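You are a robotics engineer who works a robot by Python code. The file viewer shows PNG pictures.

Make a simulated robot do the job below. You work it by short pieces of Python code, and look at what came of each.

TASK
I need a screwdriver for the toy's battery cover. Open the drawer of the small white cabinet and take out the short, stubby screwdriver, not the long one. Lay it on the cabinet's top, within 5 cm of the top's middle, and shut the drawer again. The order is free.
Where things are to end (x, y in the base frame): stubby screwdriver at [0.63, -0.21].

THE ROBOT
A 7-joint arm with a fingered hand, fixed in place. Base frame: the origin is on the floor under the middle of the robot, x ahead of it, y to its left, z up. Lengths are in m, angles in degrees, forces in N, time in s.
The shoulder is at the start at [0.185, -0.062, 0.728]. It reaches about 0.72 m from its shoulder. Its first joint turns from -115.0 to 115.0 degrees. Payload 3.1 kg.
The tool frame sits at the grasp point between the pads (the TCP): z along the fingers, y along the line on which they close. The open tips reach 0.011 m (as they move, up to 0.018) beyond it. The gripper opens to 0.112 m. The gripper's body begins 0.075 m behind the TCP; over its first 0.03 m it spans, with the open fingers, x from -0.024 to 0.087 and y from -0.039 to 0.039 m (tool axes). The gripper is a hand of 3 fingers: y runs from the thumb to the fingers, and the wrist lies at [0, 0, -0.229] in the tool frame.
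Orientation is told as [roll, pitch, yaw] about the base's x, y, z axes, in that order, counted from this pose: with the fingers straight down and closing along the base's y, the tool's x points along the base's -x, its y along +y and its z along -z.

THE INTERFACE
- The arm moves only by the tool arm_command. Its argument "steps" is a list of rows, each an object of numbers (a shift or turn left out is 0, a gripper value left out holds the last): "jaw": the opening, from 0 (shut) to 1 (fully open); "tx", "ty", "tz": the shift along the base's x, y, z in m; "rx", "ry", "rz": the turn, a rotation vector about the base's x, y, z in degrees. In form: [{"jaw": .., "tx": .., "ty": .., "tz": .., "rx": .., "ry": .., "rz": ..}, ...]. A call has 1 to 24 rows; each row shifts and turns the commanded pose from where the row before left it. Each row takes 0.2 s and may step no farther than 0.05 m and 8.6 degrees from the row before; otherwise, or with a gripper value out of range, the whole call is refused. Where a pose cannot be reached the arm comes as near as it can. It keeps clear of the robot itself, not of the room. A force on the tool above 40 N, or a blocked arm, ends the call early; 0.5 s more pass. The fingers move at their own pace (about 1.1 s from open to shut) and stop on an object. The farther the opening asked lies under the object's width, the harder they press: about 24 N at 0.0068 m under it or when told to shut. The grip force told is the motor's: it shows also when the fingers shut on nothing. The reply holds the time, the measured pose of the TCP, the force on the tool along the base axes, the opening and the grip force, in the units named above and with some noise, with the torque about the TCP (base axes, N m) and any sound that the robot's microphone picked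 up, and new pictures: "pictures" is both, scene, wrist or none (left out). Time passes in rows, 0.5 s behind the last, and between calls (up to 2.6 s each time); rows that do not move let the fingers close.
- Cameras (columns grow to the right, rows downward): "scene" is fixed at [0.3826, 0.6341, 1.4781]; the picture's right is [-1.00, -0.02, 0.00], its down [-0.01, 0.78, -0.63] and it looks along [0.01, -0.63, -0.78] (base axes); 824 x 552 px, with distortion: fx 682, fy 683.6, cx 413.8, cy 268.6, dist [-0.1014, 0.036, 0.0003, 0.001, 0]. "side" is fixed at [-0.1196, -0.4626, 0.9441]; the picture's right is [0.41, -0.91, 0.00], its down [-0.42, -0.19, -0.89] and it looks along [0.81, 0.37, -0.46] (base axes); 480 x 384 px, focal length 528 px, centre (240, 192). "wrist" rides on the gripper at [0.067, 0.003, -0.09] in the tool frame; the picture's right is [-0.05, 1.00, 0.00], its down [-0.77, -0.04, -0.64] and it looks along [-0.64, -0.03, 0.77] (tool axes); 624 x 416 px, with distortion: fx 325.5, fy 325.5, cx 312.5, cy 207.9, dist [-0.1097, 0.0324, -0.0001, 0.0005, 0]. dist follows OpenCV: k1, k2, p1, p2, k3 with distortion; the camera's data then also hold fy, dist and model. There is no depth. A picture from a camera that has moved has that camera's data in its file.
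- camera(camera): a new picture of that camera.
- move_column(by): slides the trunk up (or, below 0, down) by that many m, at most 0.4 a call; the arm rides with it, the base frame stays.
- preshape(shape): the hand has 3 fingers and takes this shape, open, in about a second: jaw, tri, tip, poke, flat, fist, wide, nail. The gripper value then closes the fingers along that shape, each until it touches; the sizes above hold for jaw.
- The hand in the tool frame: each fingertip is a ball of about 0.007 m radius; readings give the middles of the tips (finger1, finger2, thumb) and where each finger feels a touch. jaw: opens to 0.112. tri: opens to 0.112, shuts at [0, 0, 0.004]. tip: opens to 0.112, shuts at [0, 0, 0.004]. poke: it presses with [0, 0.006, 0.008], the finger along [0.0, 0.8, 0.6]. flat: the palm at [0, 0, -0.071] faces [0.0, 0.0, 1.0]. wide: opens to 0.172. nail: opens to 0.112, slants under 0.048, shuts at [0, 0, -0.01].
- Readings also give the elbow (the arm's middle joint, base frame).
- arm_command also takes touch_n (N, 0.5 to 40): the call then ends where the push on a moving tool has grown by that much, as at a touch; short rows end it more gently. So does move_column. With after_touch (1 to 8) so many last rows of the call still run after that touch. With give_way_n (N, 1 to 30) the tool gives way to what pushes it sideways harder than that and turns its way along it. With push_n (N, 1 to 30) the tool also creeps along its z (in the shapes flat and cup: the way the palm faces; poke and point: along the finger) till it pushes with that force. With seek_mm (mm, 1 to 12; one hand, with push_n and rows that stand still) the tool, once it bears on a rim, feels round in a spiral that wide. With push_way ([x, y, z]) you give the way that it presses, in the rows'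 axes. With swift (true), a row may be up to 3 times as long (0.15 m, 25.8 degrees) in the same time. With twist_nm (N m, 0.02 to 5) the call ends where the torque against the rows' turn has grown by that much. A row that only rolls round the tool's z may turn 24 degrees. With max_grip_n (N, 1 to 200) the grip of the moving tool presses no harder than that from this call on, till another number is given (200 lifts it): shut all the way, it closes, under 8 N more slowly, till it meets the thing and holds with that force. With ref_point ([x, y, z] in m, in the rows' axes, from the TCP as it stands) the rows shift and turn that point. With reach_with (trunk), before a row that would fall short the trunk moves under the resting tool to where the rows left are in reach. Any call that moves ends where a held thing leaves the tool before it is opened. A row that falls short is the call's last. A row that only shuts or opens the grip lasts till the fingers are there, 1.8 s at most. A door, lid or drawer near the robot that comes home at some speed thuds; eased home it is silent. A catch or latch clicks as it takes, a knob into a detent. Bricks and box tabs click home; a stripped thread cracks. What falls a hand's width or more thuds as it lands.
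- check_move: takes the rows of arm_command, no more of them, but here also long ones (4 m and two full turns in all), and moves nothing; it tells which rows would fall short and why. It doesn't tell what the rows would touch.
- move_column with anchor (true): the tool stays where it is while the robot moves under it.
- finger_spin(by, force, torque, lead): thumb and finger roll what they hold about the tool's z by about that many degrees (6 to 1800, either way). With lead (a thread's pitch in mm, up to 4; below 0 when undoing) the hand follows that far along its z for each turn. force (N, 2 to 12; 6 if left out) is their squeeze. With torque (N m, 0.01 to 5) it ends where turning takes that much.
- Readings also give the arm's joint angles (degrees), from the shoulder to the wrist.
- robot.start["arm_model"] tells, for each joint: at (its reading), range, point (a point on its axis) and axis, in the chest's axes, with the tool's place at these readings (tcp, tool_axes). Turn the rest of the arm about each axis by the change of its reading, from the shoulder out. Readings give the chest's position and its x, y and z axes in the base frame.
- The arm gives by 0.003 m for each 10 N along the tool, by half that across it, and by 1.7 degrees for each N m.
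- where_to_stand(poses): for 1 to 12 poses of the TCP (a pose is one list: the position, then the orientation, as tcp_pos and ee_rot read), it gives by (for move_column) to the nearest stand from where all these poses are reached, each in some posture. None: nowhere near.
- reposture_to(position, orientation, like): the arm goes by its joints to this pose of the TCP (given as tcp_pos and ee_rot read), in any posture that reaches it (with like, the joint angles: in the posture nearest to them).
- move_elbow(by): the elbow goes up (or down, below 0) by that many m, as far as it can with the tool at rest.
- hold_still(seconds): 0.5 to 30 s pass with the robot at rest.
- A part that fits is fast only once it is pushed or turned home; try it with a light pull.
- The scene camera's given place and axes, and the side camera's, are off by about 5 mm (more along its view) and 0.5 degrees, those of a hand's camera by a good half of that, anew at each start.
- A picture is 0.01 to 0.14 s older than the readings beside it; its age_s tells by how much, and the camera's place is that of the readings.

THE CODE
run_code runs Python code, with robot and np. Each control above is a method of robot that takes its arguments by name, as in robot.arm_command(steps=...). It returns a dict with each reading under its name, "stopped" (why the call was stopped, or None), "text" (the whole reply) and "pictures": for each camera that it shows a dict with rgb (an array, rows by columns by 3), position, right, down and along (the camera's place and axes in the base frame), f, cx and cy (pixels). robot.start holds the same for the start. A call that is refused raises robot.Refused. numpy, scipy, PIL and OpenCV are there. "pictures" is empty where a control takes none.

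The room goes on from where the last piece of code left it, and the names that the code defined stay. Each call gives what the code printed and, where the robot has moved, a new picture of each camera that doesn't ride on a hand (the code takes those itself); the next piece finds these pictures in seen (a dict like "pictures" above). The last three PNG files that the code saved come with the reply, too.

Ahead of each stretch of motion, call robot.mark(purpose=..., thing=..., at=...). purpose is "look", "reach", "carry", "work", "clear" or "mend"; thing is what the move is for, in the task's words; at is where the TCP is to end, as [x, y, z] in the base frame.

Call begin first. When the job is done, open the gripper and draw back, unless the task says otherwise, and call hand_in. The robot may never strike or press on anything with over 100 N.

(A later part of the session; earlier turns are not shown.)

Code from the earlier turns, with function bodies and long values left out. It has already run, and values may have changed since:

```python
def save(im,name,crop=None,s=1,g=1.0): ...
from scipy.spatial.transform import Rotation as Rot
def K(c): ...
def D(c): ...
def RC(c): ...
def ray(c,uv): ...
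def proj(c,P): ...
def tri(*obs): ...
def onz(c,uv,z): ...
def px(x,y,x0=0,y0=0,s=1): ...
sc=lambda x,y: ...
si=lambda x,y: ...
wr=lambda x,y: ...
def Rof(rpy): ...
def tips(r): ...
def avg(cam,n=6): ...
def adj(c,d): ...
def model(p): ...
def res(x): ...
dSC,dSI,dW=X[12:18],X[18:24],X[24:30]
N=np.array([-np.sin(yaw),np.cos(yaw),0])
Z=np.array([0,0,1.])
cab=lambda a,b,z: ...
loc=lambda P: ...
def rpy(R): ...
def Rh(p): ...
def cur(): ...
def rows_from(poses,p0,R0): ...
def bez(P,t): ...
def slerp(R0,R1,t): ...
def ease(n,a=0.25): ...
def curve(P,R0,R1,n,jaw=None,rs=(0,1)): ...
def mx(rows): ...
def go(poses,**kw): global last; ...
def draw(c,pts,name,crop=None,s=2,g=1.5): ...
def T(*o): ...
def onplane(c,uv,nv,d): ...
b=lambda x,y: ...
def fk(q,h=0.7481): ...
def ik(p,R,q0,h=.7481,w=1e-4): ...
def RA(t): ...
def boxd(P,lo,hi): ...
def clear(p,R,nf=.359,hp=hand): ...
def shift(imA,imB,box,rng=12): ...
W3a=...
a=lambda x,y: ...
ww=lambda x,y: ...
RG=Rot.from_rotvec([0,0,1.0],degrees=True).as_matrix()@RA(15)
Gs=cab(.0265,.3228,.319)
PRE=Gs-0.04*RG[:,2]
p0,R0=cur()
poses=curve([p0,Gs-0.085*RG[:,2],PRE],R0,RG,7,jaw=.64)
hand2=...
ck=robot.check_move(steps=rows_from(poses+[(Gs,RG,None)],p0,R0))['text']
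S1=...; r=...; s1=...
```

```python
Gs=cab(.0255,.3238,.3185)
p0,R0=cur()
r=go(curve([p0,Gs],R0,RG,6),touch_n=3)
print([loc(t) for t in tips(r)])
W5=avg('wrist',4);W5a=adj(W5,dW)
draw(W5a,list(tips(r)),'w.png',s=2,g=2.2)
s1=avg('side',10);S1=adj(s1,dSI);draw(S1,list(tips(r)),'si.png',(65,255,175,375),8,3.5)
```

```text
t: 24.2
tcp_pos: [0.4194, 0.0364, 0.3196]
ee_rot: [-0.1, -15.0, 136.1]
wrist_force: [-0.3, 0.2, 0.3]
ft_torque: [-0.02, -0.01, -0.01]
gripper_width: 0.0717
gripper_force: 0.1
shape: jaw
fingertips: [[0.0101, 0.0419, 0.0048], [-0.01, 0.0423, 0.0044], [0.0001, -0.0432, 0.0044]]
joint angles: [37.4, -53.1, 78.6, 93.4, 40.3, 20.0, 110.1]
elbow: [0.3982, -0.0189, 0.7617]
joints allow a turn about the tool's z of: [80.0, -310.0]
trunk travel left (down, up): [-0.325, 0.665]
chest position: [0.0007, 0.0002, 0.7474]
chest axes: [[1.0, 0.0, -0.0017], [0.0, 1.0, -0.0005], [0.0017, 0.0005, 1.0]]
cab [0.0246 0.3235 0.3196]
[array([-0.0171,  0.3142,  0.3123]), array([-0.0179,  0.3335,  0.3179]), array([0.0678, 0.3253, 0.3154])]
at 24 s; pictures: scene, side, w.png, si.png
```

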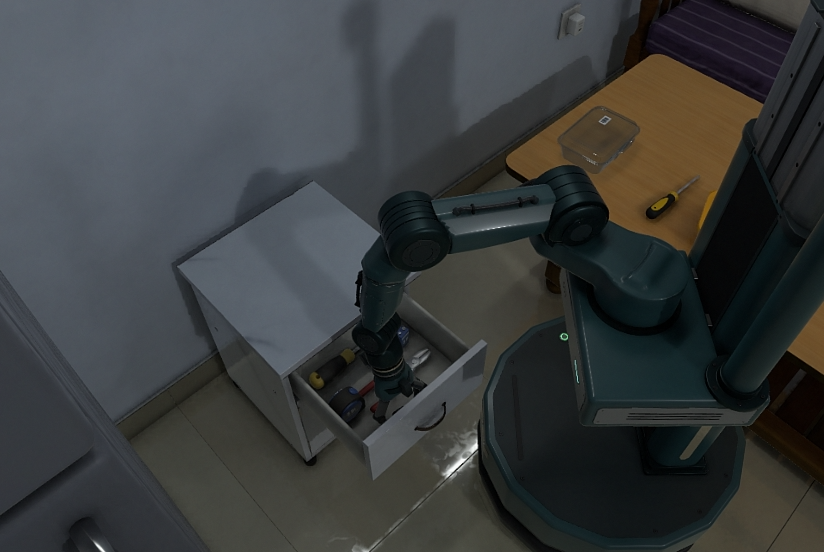

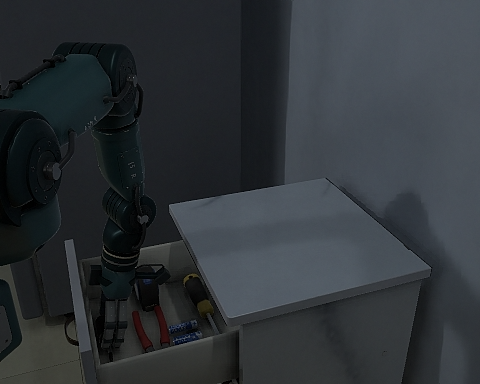

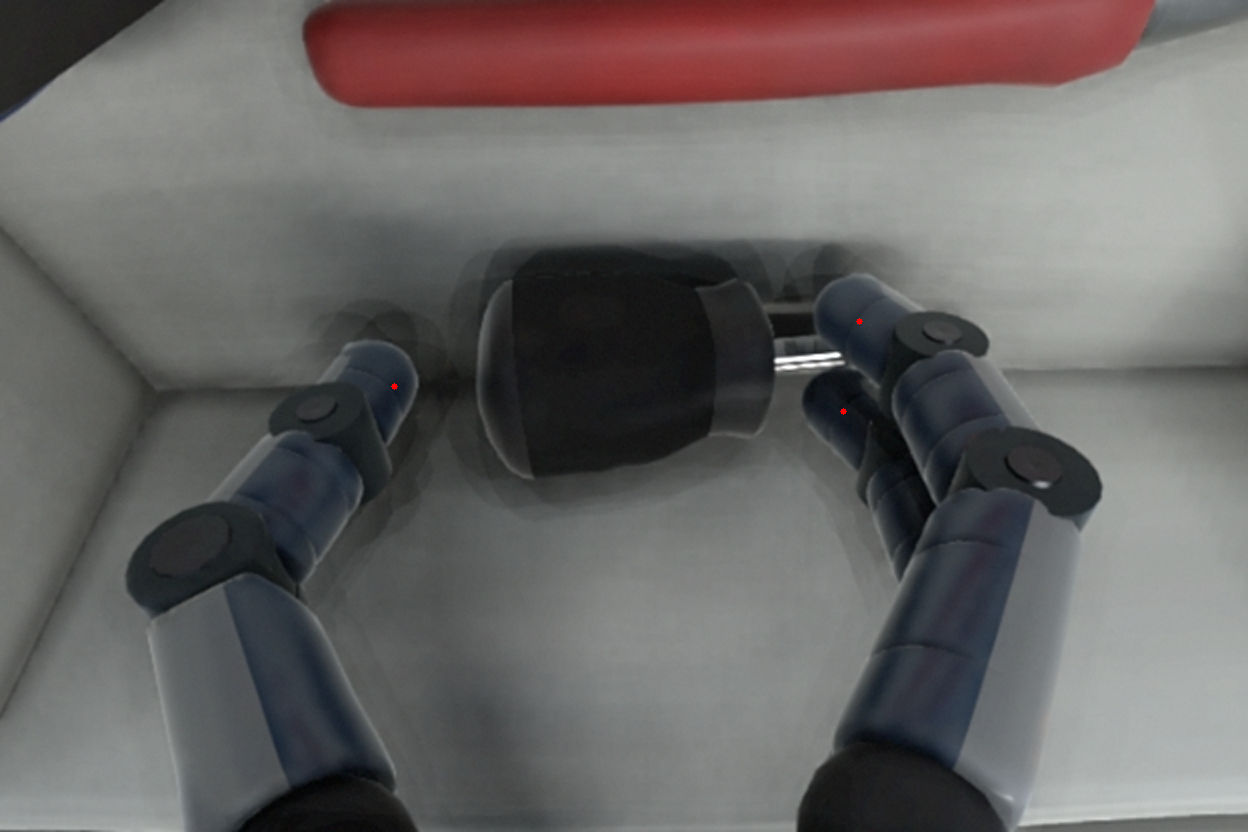

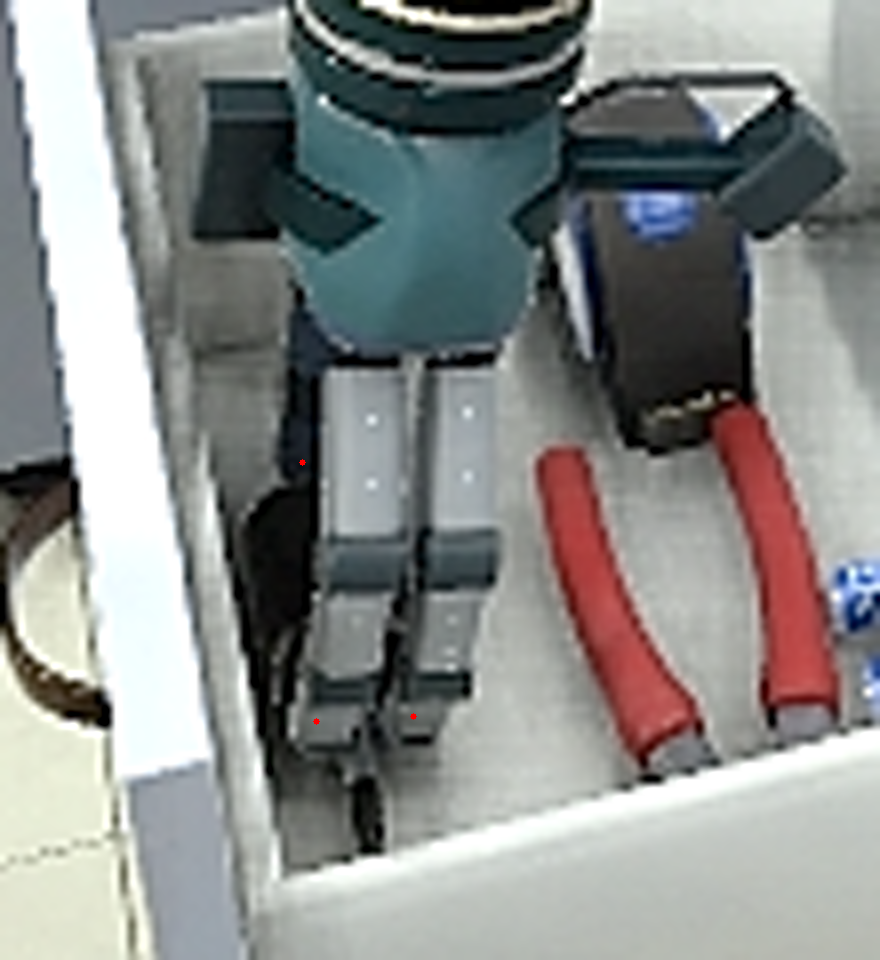

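```python
d=-0.0015*Z+0.0005*N
r=robot.arm_command(steps=[dict(tx=float(d[0]),ty=float(d[1]),tz=float(d[2]),jaw=.54),dict(jaw=0.0)],max_grip_n=10);last=r;print(r['text'])
print([loc(t) for t in tips(r)])
W5=avg('wrist',3);W5a=adj(W5,dW)
draw(W5a,list(tips(r)),'w.png',s=2,g=2.2)
```

```text
t: 26.8
tcp_pos: [0.4198, 0.0374, 0.3164]
ee_rot: [-0.1, -15.0, 136.1]
wrist_force: [0.1, -0.9, -0.1]
ft_torque: [-0.01, -0.02, -0.03]
gripper_width: 0.0453
gripper_force: 9.9
shape: jaw
fingertips: [[0.0093, 0.02, 0.0048], [-0.0101, 0.0227, 0.0037], [-0.0004, -0.0403, 0.0028]]
touch: [[0.0083, 0.0161, 0.0039], [-0.0087, 0.0167, 0.0037], [-0.0013, -0.035, 0.0042]]
joint angles: [37.5, -53.3, 79.0, 93.2, 40.7, 19.9, 109.8]
elbow: [0.3999, -0.0208, 0.7595]
joints allow a turn about the tool's z of: [80.0, -310.0]
trunk travel left (down, up): [-0.325, 0.665]
chest position: [0.0007, 0.0002, 0.7474]
chest axes: [[1.0, 0.0, -0.0018], [0.0, 1.0, -0.0006], [0.0018, 0.0006, 1.0]]
[array([0.0058, 0.3158, 0.3093]), array([0.0027, 0.3342, 0.3154]), array([0.0659, 0.3257, 0.3139])]
at 27 s; pictures: scene, side, w.png
```

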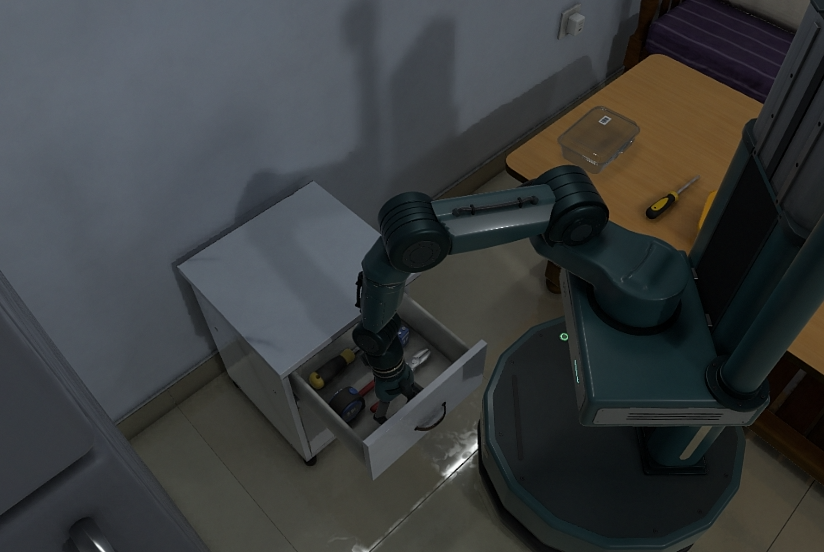

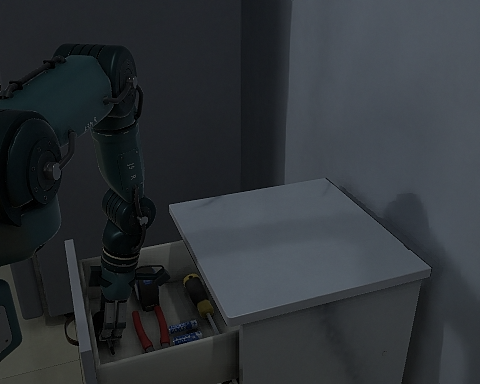

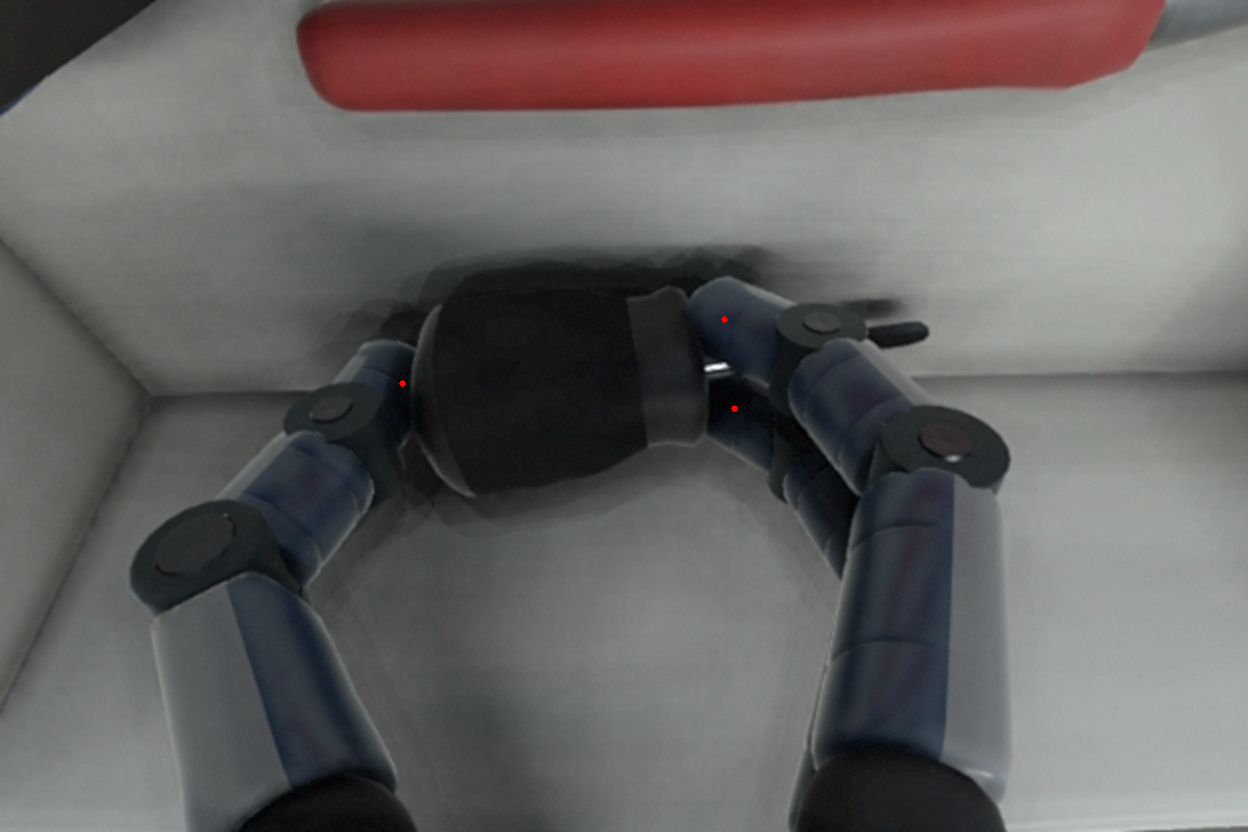

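```python
p0,R0=cur();q=np.array(last['joint angles'])
RP=Rot.from_rotvec([0,0,12],degrees=True).as_matrix()@RA(-12)
PL=cab(.004,0,.4675);PLup=PL+Z*.014
ctrl=[p0,cab(.025,.305,.42),cab(.02,.31,.58),cab(.005,.03,.57),PLup]
poses=curve(ctrl,R0,RP,20,rs=(.2,.92))
obj=[(0,-.035,.022),(0,.06,.01),(.018,0,.01),(-.018,0,.01)]
for p,R,j in poses:
    q,e=ik(p,R,q);print(loc(p),q.round(0),round(e,4),[float(v) for v in clear(p,R,.367,hand2)+clear(p,R,.367,obj)])
rows=rows_from(poses+[(PL-Z*.004,RP,None)],p0,R0);print(mx(rows))
ck=robot.check_move(steps=rows)['text'];print(ck)
```

```text
[0.0256 0.3234 0.3192] [ 37. -53.  79.  93.  40.  20. 110.] 0.0 [0.009, 0.053, 0.01, 0.189]
[0.0255 0.322  0.3277] [ 37. -53.  77.  95.  40.  21. 111.] 0.0 [0.01, 0.046, 0.011, 0.182]
[0.0254 0.3196 0.3423] [ 38. -53.  74.  97.  38.  21. 112.] 0.0 [0.013, 0.037, 0.013, 0.171]
[0.025  0.3161 0.3634] [ 38. -52.  69. 101.  36.  22. 114.] 0.0 [0.028, 0.031, 0.017, 0.156]
[0.0244 0.3102 0.3909] [ 38. -51.  63. 104.  32.  25. 117.] 0.0 [0.034, 0.029, 0.023, 0.137]
[0.0234 0.3009 0.421 ] [ 38. -50.  56. 107.  27.  26. 121.] 0.0 [0.051, 0.034, 0.032, 0.118]
[0.0221 0.2876 0.4493] [ 38. -50.  50. 110.  20.  28. 126.] 0.0 [0.079, 0.055, 0.047, 0.101]
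[0.0206 0.2698 0.4749] [ 38. -49.  44. 111.  14.  31. 129.] 0.0 [0.109, 0.083, 0.074, 0.083]
[0.0188 0.2473 0.497 ] [ 39. -47.  41. 110.   9.  34. 131.] 0.0 [0.139, 0.109, 0.104, 0.068]
[0.0169 0.2202 0.5149] [ 39. -45.  39. 107.   5.  37. 131.] 0.0 [0.17, 0.115, 0.137, 0.06]
[0.0147 0.1893 0.5279] [ 39. -43.  39. 102.   2.  40. 130.] 0.0 [0.201, 0.114, 0.17, 0.058]
[0.0126 0.1554 0.5357] [ 40. -40.  40.  97.  -0.  42. 128.] 0.0 [0.231, 0.117, 0.203, 0.061]
[0.0104 0.1201 0.538 ] [ 40. -36.  43.  91.  -2.  43. 125.] 0.0 [0.261, 0.118, 0.236, 0.063]
[0.0084 0.085  0.5347] [ 39. -33.  47.  84.  -4.  44. 122.] 0.0 [0.281, 0.114, 0.268, 0.06]
[0.0066 0.0524 0.526 ] [ 39. -30.  52.  77.  -5.  44. 119.] 0.0 [0.297, 0.104, 0.296, 0.051]
[0.0053 0.0274 0.5135] [ 38. -27.  57.  71.  -6.  42. 117.] 0.0 [0.307, 0.091, 0.318, 0.039]
[0.0045 0.0121 0.501 ] [ 37. -25.  61.  66.  -6.  42. 115.] 0.0 [0.312, 0.078, 0.331, 0.026]
[0.0042 0.0042 0.4906] [ 36. -24.  64.  62.  -6.  43. 114.] 0.0 [0.315, 0.068, 0.337, 0.016]
[0.004  0.0009 0.4838] [ 36. -23.  66.  61.  -6.  43. 114.] 0.0 [0.315, 0.061, 0.339, 0.009]
[ 0.004  -0.      0.4815] [ 36. -23.  66.  60.  -6.  43. 114.] 0.0 [0.315, 0.059, 0.34, 0.007]
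(np.float64(0.03551252589902185), np.float64(2.694316824440932))
every row is in reach
fingertips at the last pose, as now bent (base frame): [[0.632, -0.229, 0.461], [0.614, -0.22, 0.458], [0.656, -0.173, 0.461]]
at 27 s; pictures: scene, side
```

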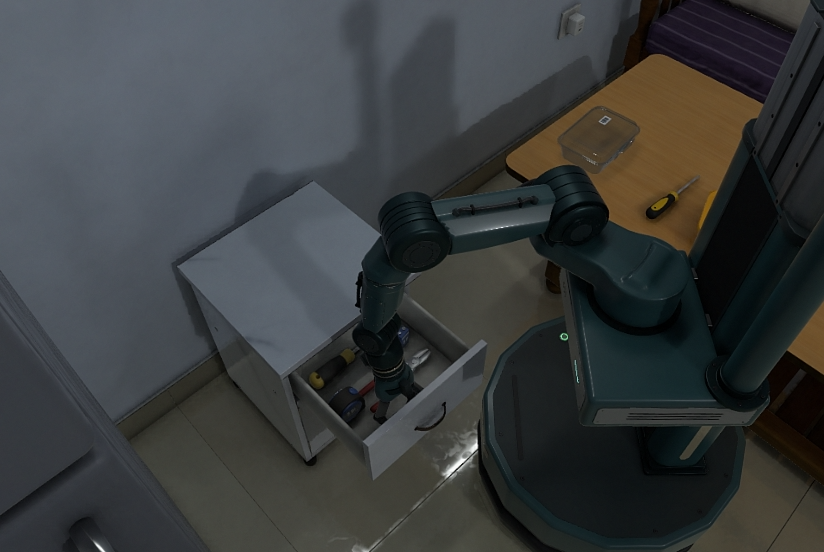

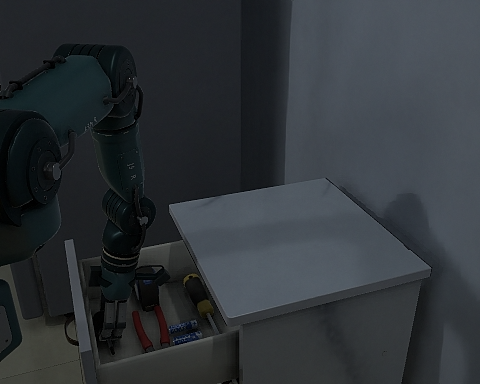

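```python
RP=Rot.from_rotvec([0,0,12],degrees=True).as_matrix()@RA(-8)
PLup=PL+Z*.017
ctrl=[p0,cab(.025,.305,.42),cab(.02,.31,.58),cab(.005,.03,.57),PLup]
poses=curve(ctrl,R0,RP,20,rs=(.2,.92))
ck=robot.check_move(steps=rows_from(poses+[(PL-Z*.004,RP,None)],p0,R0))['text'];print(ck)
if ck.startswith('every row'):
    robot.mark(purpose='carry',thing='stubby screwdriver',at=[float(v) for v in PL])
    r=go(poses)
    W6=avg('wrist',3);draw(adj(W6,dW),list(tips(r)),'w.png',s=2,g=1.5)
    s1=avg('side',6);draw(adj(s1,dSI),[cab(0,0,.4522)],'si.png',(230,170,350,270),8,2.5)
```

```text
every row is in reach
fingertips at the last pose, as now bent (base frame): [[0.632, -0.229, 0.461], [0.614, -0.22, 0.459], [0.656, -0.173, 0.461]]
t: 31.3
tcp_pos: [0.6346, -0.207, 0.4847]
ee_rot: [0.3, 7.8, 146.9]
wrist_force: [-0.3, 0.5, 0.2]
ft_torque: [0.02, 0.01, 0.01]
gripper_width: 0.0453
gripper_force: 10.3
shape: jaw
fingertips: [[0.0092, 0.0203, 0.0036], [-0.0092, 0.0212, 0.004], [-0.0004, -0.0403, 0.0028]]
touch: [[0.009, 0.0146, 0.0038], [-0.0091, 0.0166, 0.0036], [-0.0012, -0.0352, 0.0042]]
joint angles: [30.8, -15.6, 67.7, 53.2, -3.3, 51.6, 109.8]
elbow: [0.4059, -0.1331, 0.8014]
joints allow a turn about the tool's z of: [60.0, -280.0]
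trunk travel left (down, up): [-0.325, 0.665]
chest position: [0.0028, -0.0007, 0.7424]
chest axes: [[1.0, 0.0, -0.0022], [0.0, 1.0, 0.0002], [0.0022, -0.0002, 1.0]]
cab [ 0.0044 -0.0008  0.4847]
at 31 s; pictures: scene, side, w.png, si.png
```

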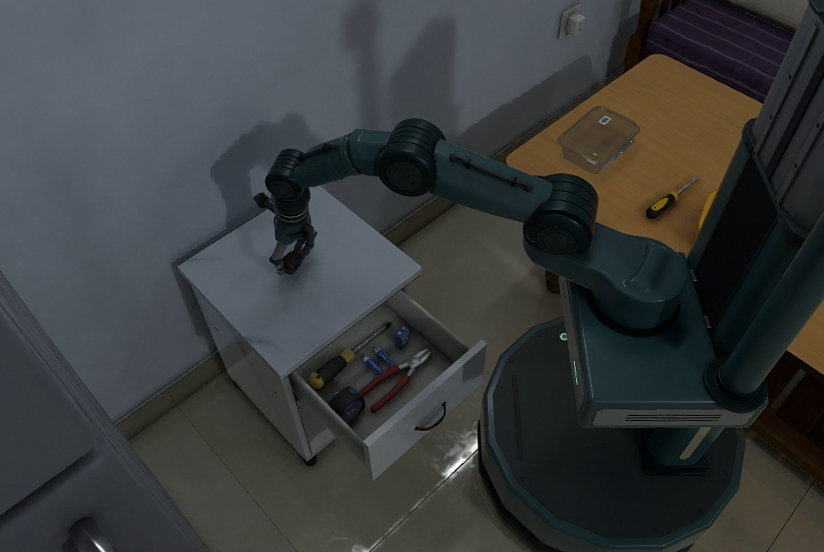

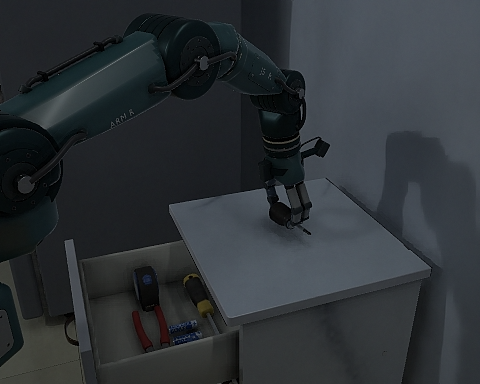

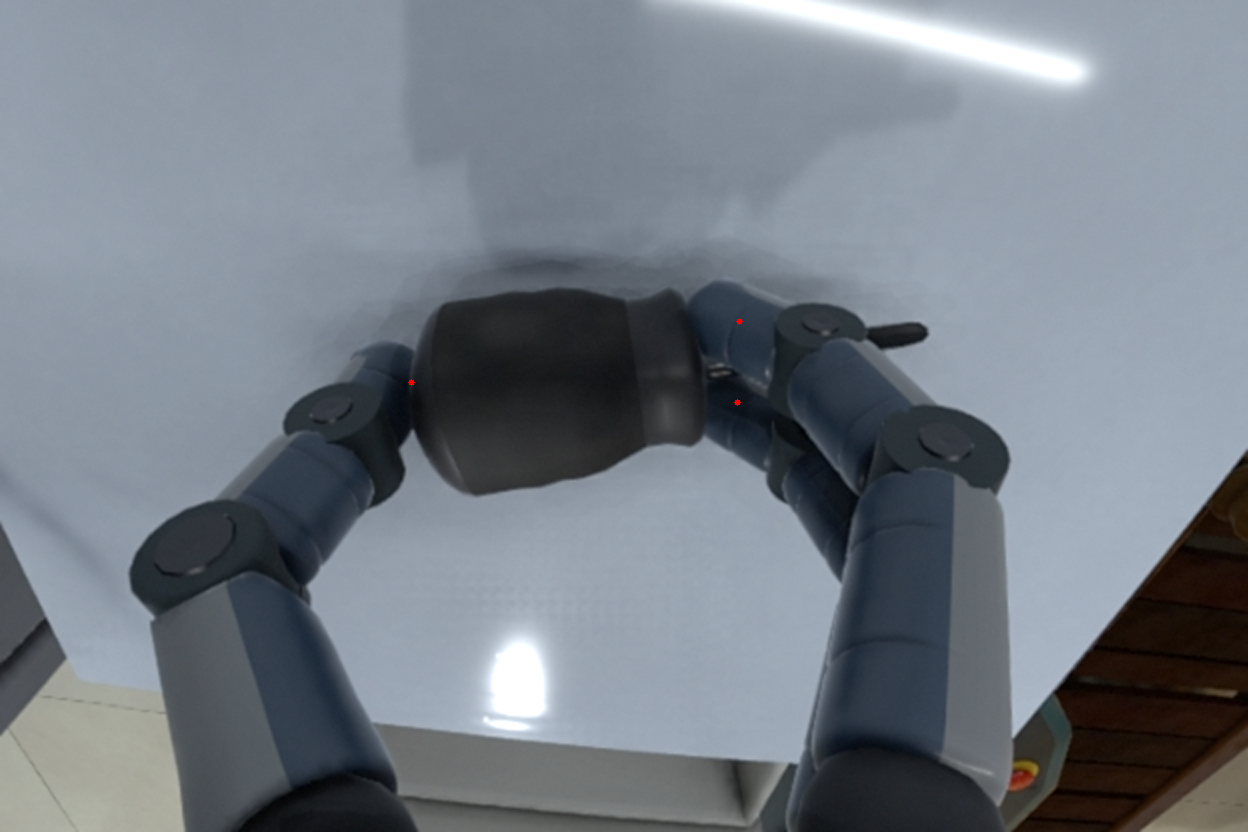

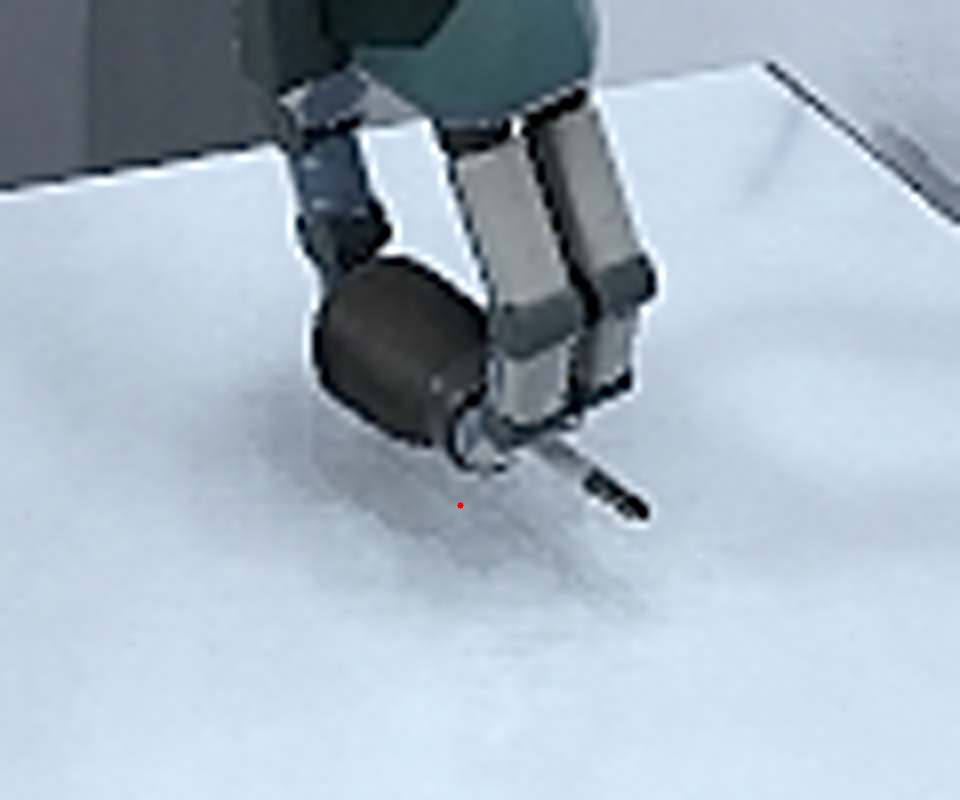

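```python
r=robot.arm_command(steps=[dict(tz=-.005),dict(tz=-.005),dict(tz=-.003)]+[dict(tz=-.002)]*5,touch_n=1.5);last=r;print(r['text'])
W6=avg('wrist',3);draw(adj(W6,dW),list(tips(r)),'w.png',s=2,g=1.5)
s1=avg('side',6);draw(adj(s1,dSI),[cab(0,0,.4522)],'si.png',(230,170,350,270),8,2.5)
```

```text
t: 33.0
tcp_pos: [0.6351, -0.2059, 0.4701]
ee_rot: [0.2, 7.8, 146.8]
wrist_force: [-0.5, 0.3, 1.3]
ft_torque: [0.01, 0.0, -0.02]
gripper_width: 0.0457
gripper_force: 10.1
shape: jaw
fingertips: [[0.0092, 0.0203, 0.0036], [-0.0092, 0.0212, 0.004], [-0.0004, -0.0403, 0.0028]]
touch: [[0.0092, 0.0157, 0.004], [-0.0092, 0.0171, 0.0039], [-0.0014, -0.0346, 0.004]]
joint angles: [30.5, -15.0, 70.0, 52.5, -3.4, 50.1, 109.7]
elbow: [0.4036, -0.1336, 0.7921]
joints allow a turn about the tool's z of: [70.0, -280.0]
trunk travel left (down, up): [-0.32, 0.67]
chest position: [0.0028, -0.0007, 0.7424]
chest axes: [[1.0, 0.0, -0.0021], [0.0, 1.0, 0.0001], [0.0021, -0.0001, 1.0]]
stopped in row 6: the force on the tool changed by as much as was asked; the commanded pose now lies on the row's line, as far along as the tool got
at 33 s; pictures: scene, side, w.png, si.png
```

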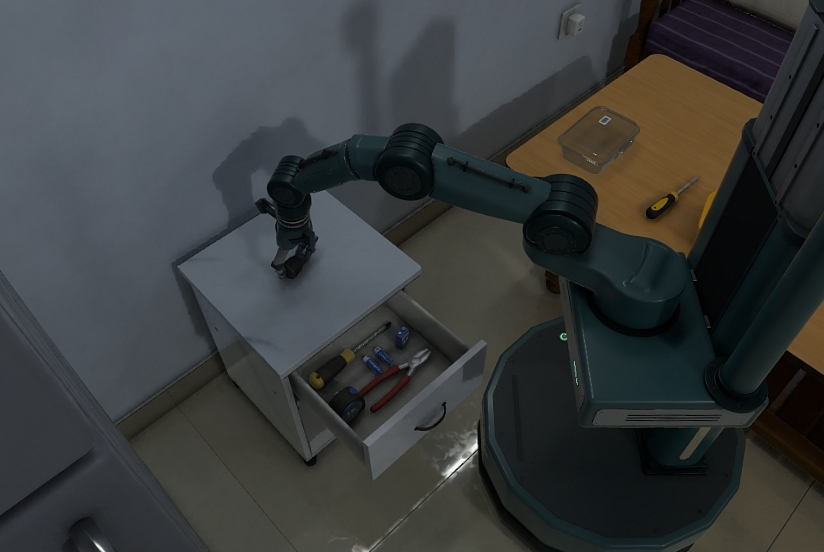

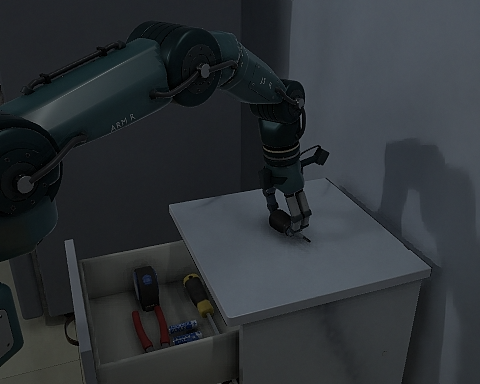

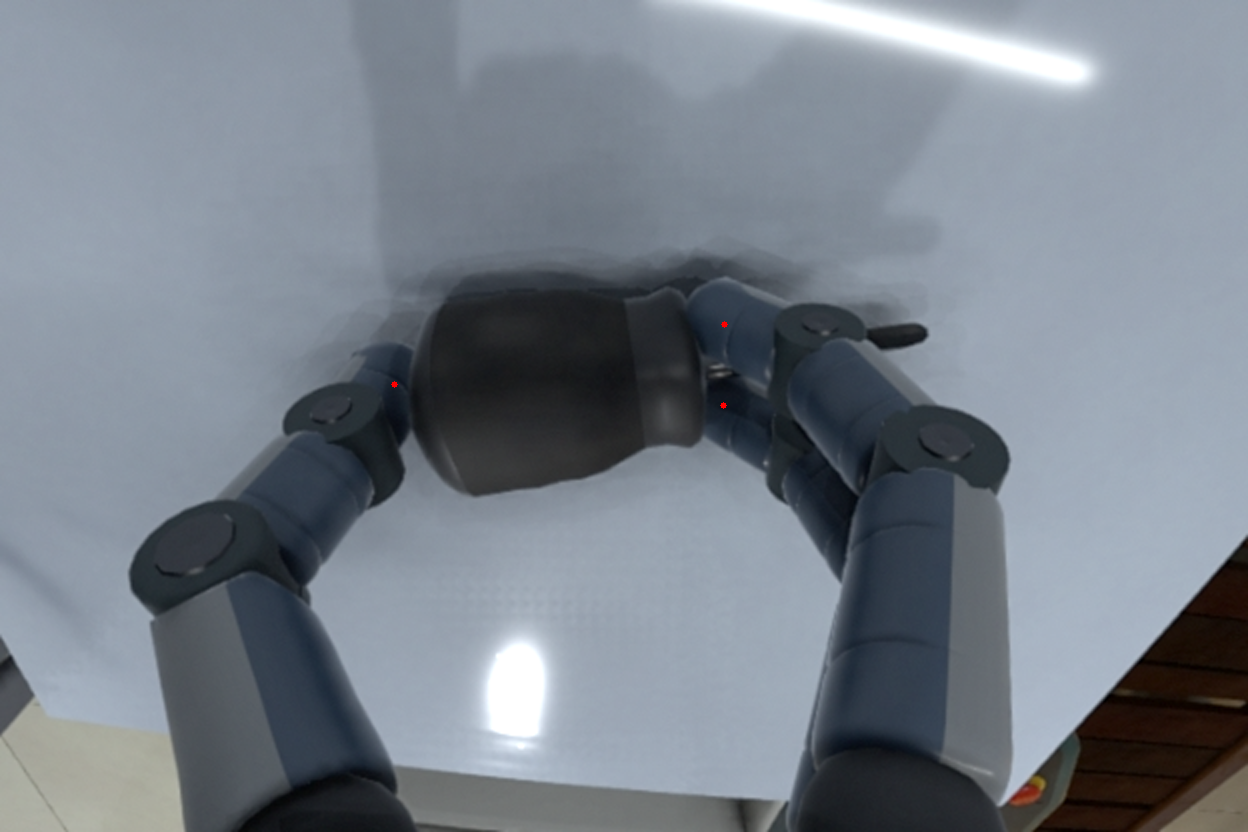

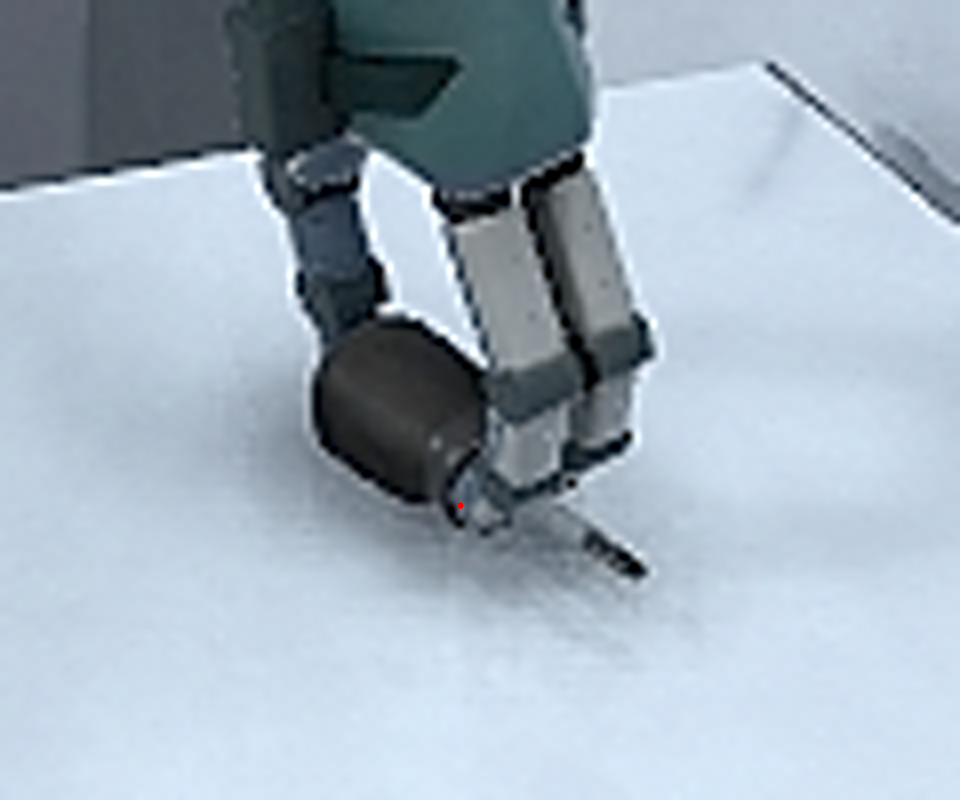

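```python
p0,R0=cur()
UP=p0-0.05*R0[:,2]
robot.mark(purpose='clear',thing='stubby screwdriver',at=[float(v) for v in UP])
poses=[(p0,R0,j) for j in (.47,.58,.72,.86)]+[(p0,R0,.86)]+[(p0+(UP-p0)*t,R0,.86) for t in (.06,.2,.45,.75,1)]
r=go(poses,pictures='wrist')
Wa=r['pictures']['wrist']
W7=avg('wrist',3);W7a=adj(W7,dW);draw(W7a,[cab(0,0,.4522)],'w.png',s=2,g=1.5)
draw(adj(Wa,dW),[cab(0,0,.4522)],'wa.png',s=1,g=1.5)
```

```text
t: 37.2
tcp_pos: [0.6284, -0.203, 0.521]
ee_rot: [0.2, 7.8, 146.8]
wrist_force: [0.6, 0.5, -0.3]
ft_torque: [0.02, 0.0, -0.01]
gripper_width: 0.0958
gripper_force: 0.0
shape: jaw
fingertips: [[0.0102, 0.0547, 0.0052], [-0.0095, 0.0536, 0.0049], [0.0005, -0.0557, 0.0034]]
joint angles: [31.3, -16.3, 60.5, 58.7, -3.3, 53.4, 109.9]
elbow: [0.3947, -0.1286, 0.8314]
joints allow a turn about the tool's z of: [70.0, -280.0]
trunk travel left (down, up): [-0.32, 0.67]
chest position: [0.0027, -0.0007, 0.7424]
chest axes: [[1.0, 0.0, -0.002], [0.0, 1.0, 0.0002], [0.002, -0.0002, 1.0]]
cab [0.0029 0.0064 0.521 ]
at 37 s; pictures: scene, side, w.png, wa.png
```

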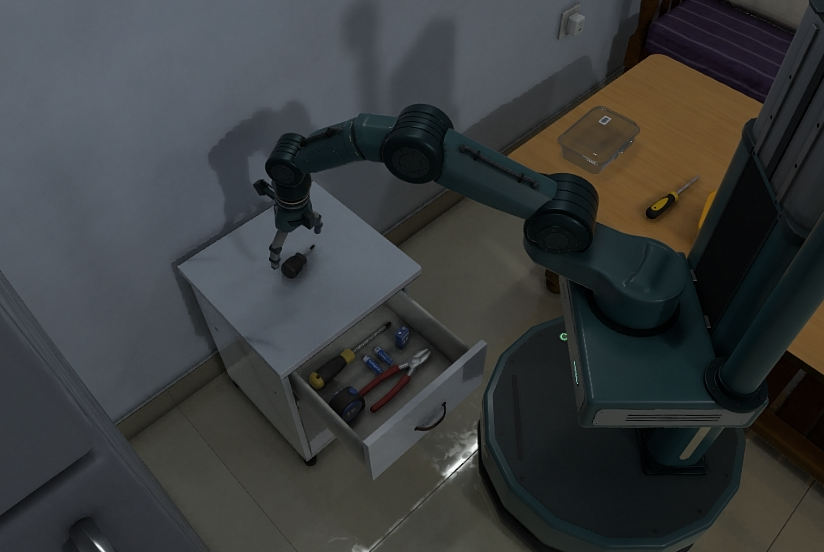

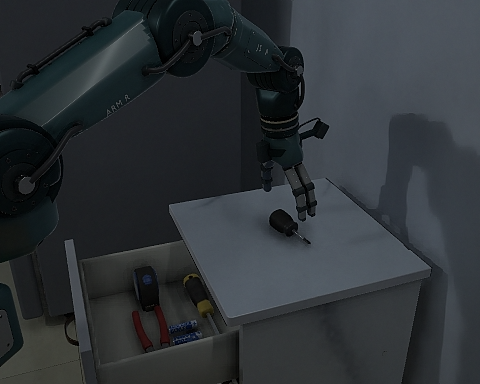

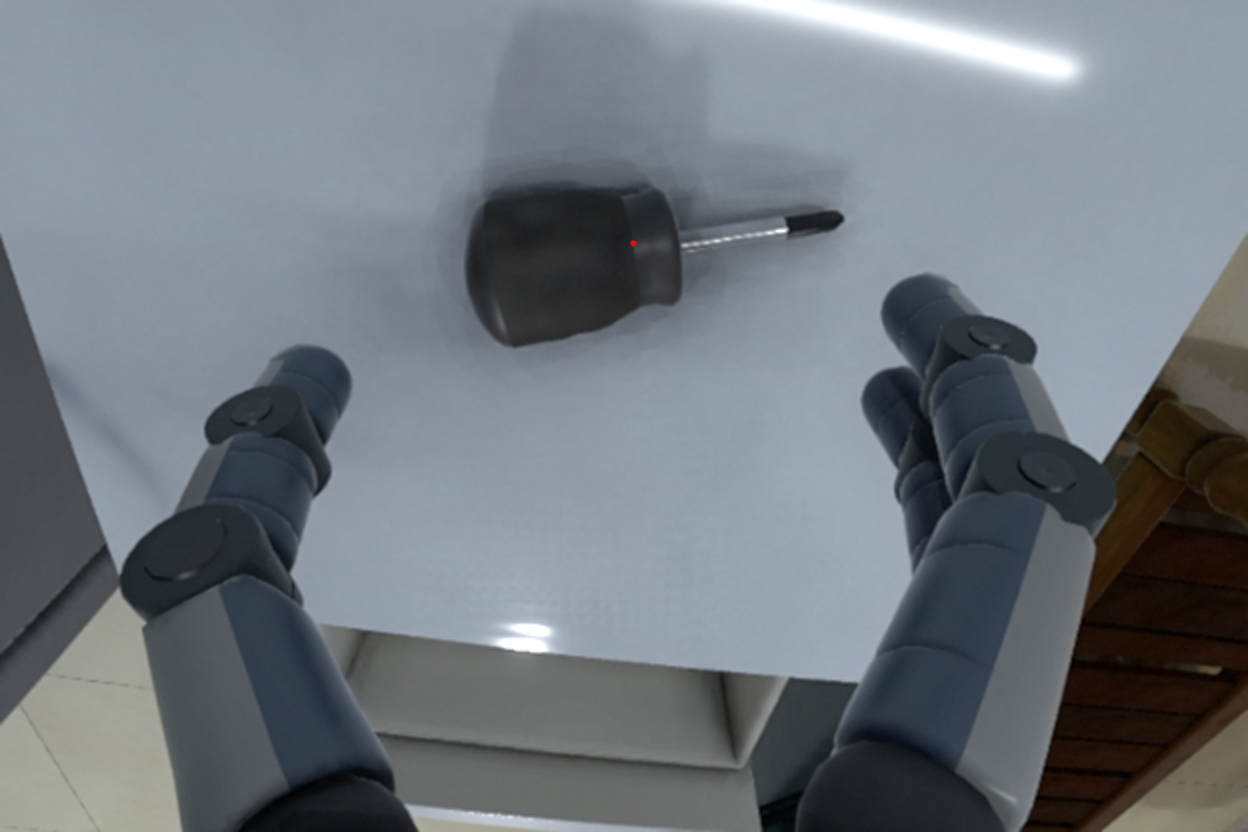

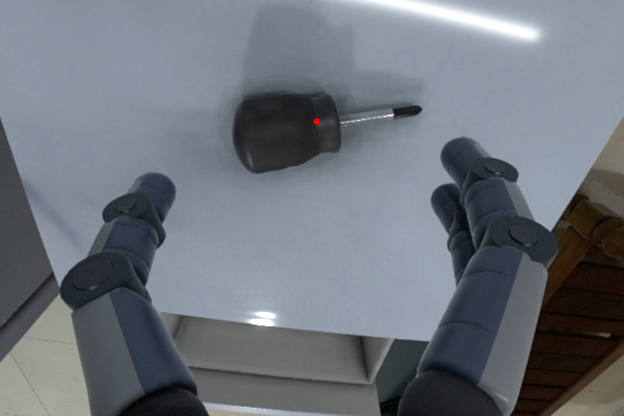

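```python
def Rp(p):
    p=np.radians(p);z=-N*np.cos(p)-Z*np.sin(p);x=N*np.sin(p)-Z*np.cos(p);return np.array([x,np.cross(z,x),z]).T
RC_=Rp(38);UC=.075;ZC=.345
ST=cab(UC,.367+.0165+.016,ZC)
p0,R0=cur();qa=np.array(last['joint angles'])
qs,e=ik(ST,RC_,np.array([0,-80,90,100,-50,50,105.]));print(qs.round(0),e)
ctrl=[p0,cab(.01,.06,.58),cab(.05,.40,.60),cab(UC,.48,.47),cab(UC,.43,.365),ST]
path=[]
ts=ease(22,.18)
for t in ts:
    s_=np.clip(t/.85,0,1)
    ang=Rot.from_rotvec([0,0,168*s_],degrees=True).as_matrix()
    tl=s_**2
    R=ang@Rot.from_rotvec([0,0,12],degrees=True).as_matrix()@RA(-8+60*tl)
    path.append((bez(ctrl,t),R,.86-.8*np.clip((t-.1)/.5,0,1)))
print(np.abs(path[-1][1]-RC_).max())
hand3=[(.018,.02,.011),(-.018,.02,.011),(0,-.02,.011),(.02,.055,-.035),(-.02,.055,-.035),(0,-.055,-.035)]+hand2
q=qa
for p,R,j in path:
    q,e=ik(p,R,q);print(loc(p),q.round(0),round(e,4),[float(v) for v in clear(p,R,.367,hand3)])
rows=rows_from(path,p0,R0);print(mx(rows))
END=cab(UC,.1435+.0165,ZC)
print(clear(END,RC_,.1435,hand3))
print(robot.check_move(steps=rows_from(path+[((ST+END)/2,RC_,None),(END,RC_,None)],p0,R0))['text'])
```

```text
[ -0. -73.  90.  91. -62.  51.  92.] 2.8388275503567936e-06
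2.220446049250313e-16
[0.0031 0.0085 0.523 ] [ 32. -17.  61.  59.  -3.  52. 108.] 0.0 [0.333, 0.057]
[0.0041 0.0161 0.5289] [ 33. -19.  58.  63.  -2.  51. 105.] 0.0 [0.329, 0.063]
[0.0063 0.0334 0.5378] [ 35. -22.  54.  69.  -1.  49.  99.] 0.0 [0.32, 0.071]
[0.0103 0.0652 0.5478] [ 38. -28.  48.  79.  -0.  47.  92.] 0.0 [0.295, 0.082]
[0.0159 0.1085 0.5553] [ 40. -35.  41.  89.   1.  44.  84.] 0.0 [0.257, 0.09]
[0.0223 0.1559 0.5584] [ 40. -41.  36.  97.   1.  43.  79.] 0.0 [0.215, 0.093]
[0.0291 0.2042 0.5569] [ 40. -47.  33. 104.   1.  42.  75.] 0.0 [0.174, 0.094]
[0.0359 0.2509 0.5508] [ 38. -52.  31. 109.  -1.  41.  72.] 0.0 [0.137, 0.103]
[0.0426 0.2941 0.5405] [ 34. -57.  32. 112.  -3.  41.  71.] 0.0 [0.106, 0.127]
[0.049  0.3322 0.5264] [ 30. -61.  34. 113.  -5.  41.  70.] 0.0 [0.085, 0.149]
[0.0548 0.3642 0.5091] [ 25. -64.  38. 112.  -9.  41.  70.] 0.0 [0.063, 0.163]
[0.0599 0.3897 0.4892] [ 20. -66.  43. 111. -14.  42.  70.] 0.0 [0.044, 0.18]
[0.0643 0.4084 0.4677] [ 16. -68.  50. 108. -19.  43.  71.] 0.0 [0.036, 0.198]
[0.0679 0.4205 0.4453] [ 11. -70.  57. 105. -26.  45.  73.] 0.0 [0.028, 0.216]
[0.0707 0.4265 0.4229] [  8. -72.  64. 101. -34.  46.  76.] 0.0 [0.032, 0.228]
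[0.0727 0.4272 0.4017] [  5. -76.  72.  98. -43.  49.  80.] 0.0 [0.035, 0.233]
[0.074  0.4236 0.3824] [  3. -80.  80.  95. -52.  52.  85.] 0.0 [0.035, 0.236]
[0.0747 0.417  0.3659] [  3. -80.  86.  92. -56.  53.  88.] 0.0 [0.03, 0.234]
[0.0749 0.4095 0.3545] [  3. -79.  88.  90. -58.  53.  88.] 0.0 [0.023, 0.23]
[0.075  0.4039 0.3485] [  4. -79.  90.  89. -59.  53.  88.] 0.0 [0.017, 0.227]
[0.075  0.4006 0.3457] [  4. -79.  90.  88. -60.  53.  89.] 0.0 [0.014, 0.225]
[0.075  0.3995 0.345 ] [  4. -78.  91.  88. -60.  53.  89.] 0.0 [0.013, 0.224]
(np.float64(0.04882855650675609), np.float64(13.220119023777865))
(np.float64(0.0), np.float64(0.029))
every row is in reach
fingertips at the last pose, as now bent (base frame): [[0.607, -0.003, 0.333], [0.616, -0.011, 0.349], [0.533, -0.084, 0.342]]
at 37 s; pictures: scene, side
```

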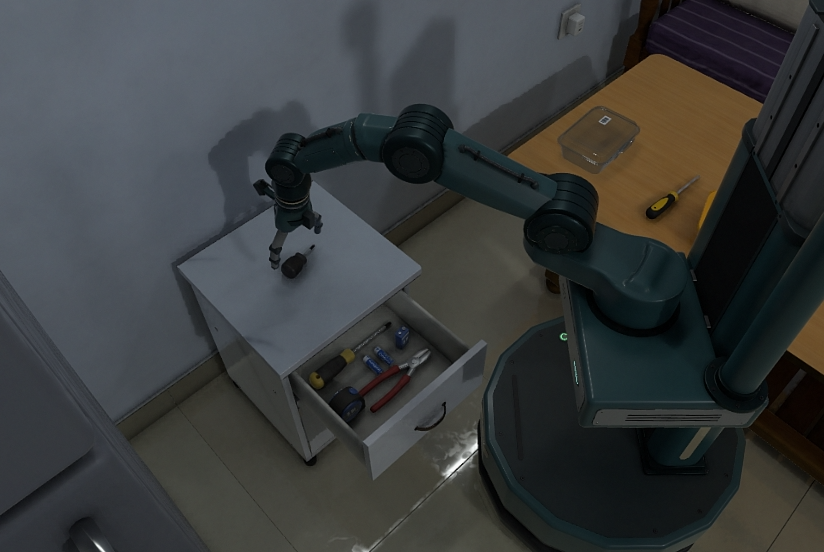

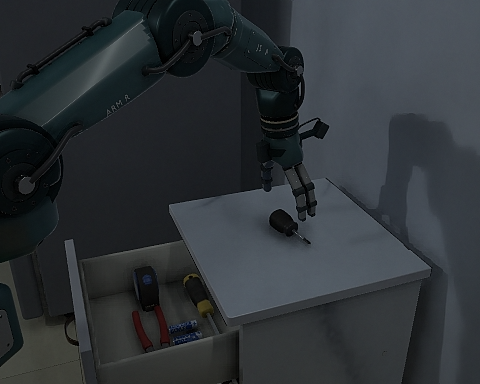

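```python
ctrl=[p0,cab(.01,.06,.58),cab(.05,.41,.60),cab(UC,.49,.47),cab(UC,.435,.365),ST]
path=[]
for t in ease(24,.18):
    s_=np.clip(t/.86,0,1)
    R=Rot.from_rotvec([0,0,12+168*s_],degrees=True).as_matrix()@RA(-8+60*s_**2)
    path.append((bez(ctrl,t),R,.86-.8*np.clip((t-.1)/.5,0,1)))
rows=rows_from(path,p0,R0);print(mx(rows))
ck=robot.check_move(steps=rows)['text'];print(ck)
if ck.startswith('every row'):
    robot.mark(purpose='reach',thing='drawer front of the small white cabinet',at=[float(v) for v in ST])
    r=go(path,swift=True)
    print([loc(t) for t in tips(r)])
    W8=avg('wrist',3);draw(adj(W8,dW),[],'w.png',s=1.5,g=1.5)
    s1=avg('side',6);draw(adj(s1,dSI),list(tips(r)),'si.png',(0,220,160,384),6,2.5)
```

```text
(np.float64(0.04555124844438457), np.float64(12.03646645878302))
every row is in reach
fingertips at the last pose, as now bent (base frame): [[0.437, 0.167, 0.333], [0.446, 0.158, 0.349], [0.363, 0.085, 0.342]]
t: 42.4
tcp_pos: [0.4004, 0.1266, 0.3431]
ee_rot: [-0.5, -51.6, -44.8]
wrist_force: [0.0, 0.2, 0.6]
ft_torque: [0.0, -0.01, -0.01]
gripper_width: 0.0074
gripper_force: 0.0
shape: jaw
fingertips: [[0.0096, 0.0101, 0.0041], [-0.0102, 0.0102, 0.0038], [0.0004, -0.0113, 0.0029]]
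joint angles: [3.2, -77.3, 89.1, 90.3, -60.2, 51.9, 89.2]
elbow: [0.2643, 0.2196, 0.7154]
joints allow a turn about the tool's z of: [120.0, -280.0]
trunk travel left (down, up): [-0.32, 0.67]
chest position: [0.0, 0.0025, 0.7434]
chest axes: [[1.0, 0.0, -0.0011], [0.0, 1.0, -0.0022], [0.0011, 0.0022, 1.0]]
cab [0.075  0.4007 0.3431]
[array([0.0851, 0.4034, 0.333 ]), array([0.0852, 0.3913, 0.3487]), array([0.0637, 0.3987, 0.341 ])]
at 42 s; pictures: scene, side, w.png, si.png
```

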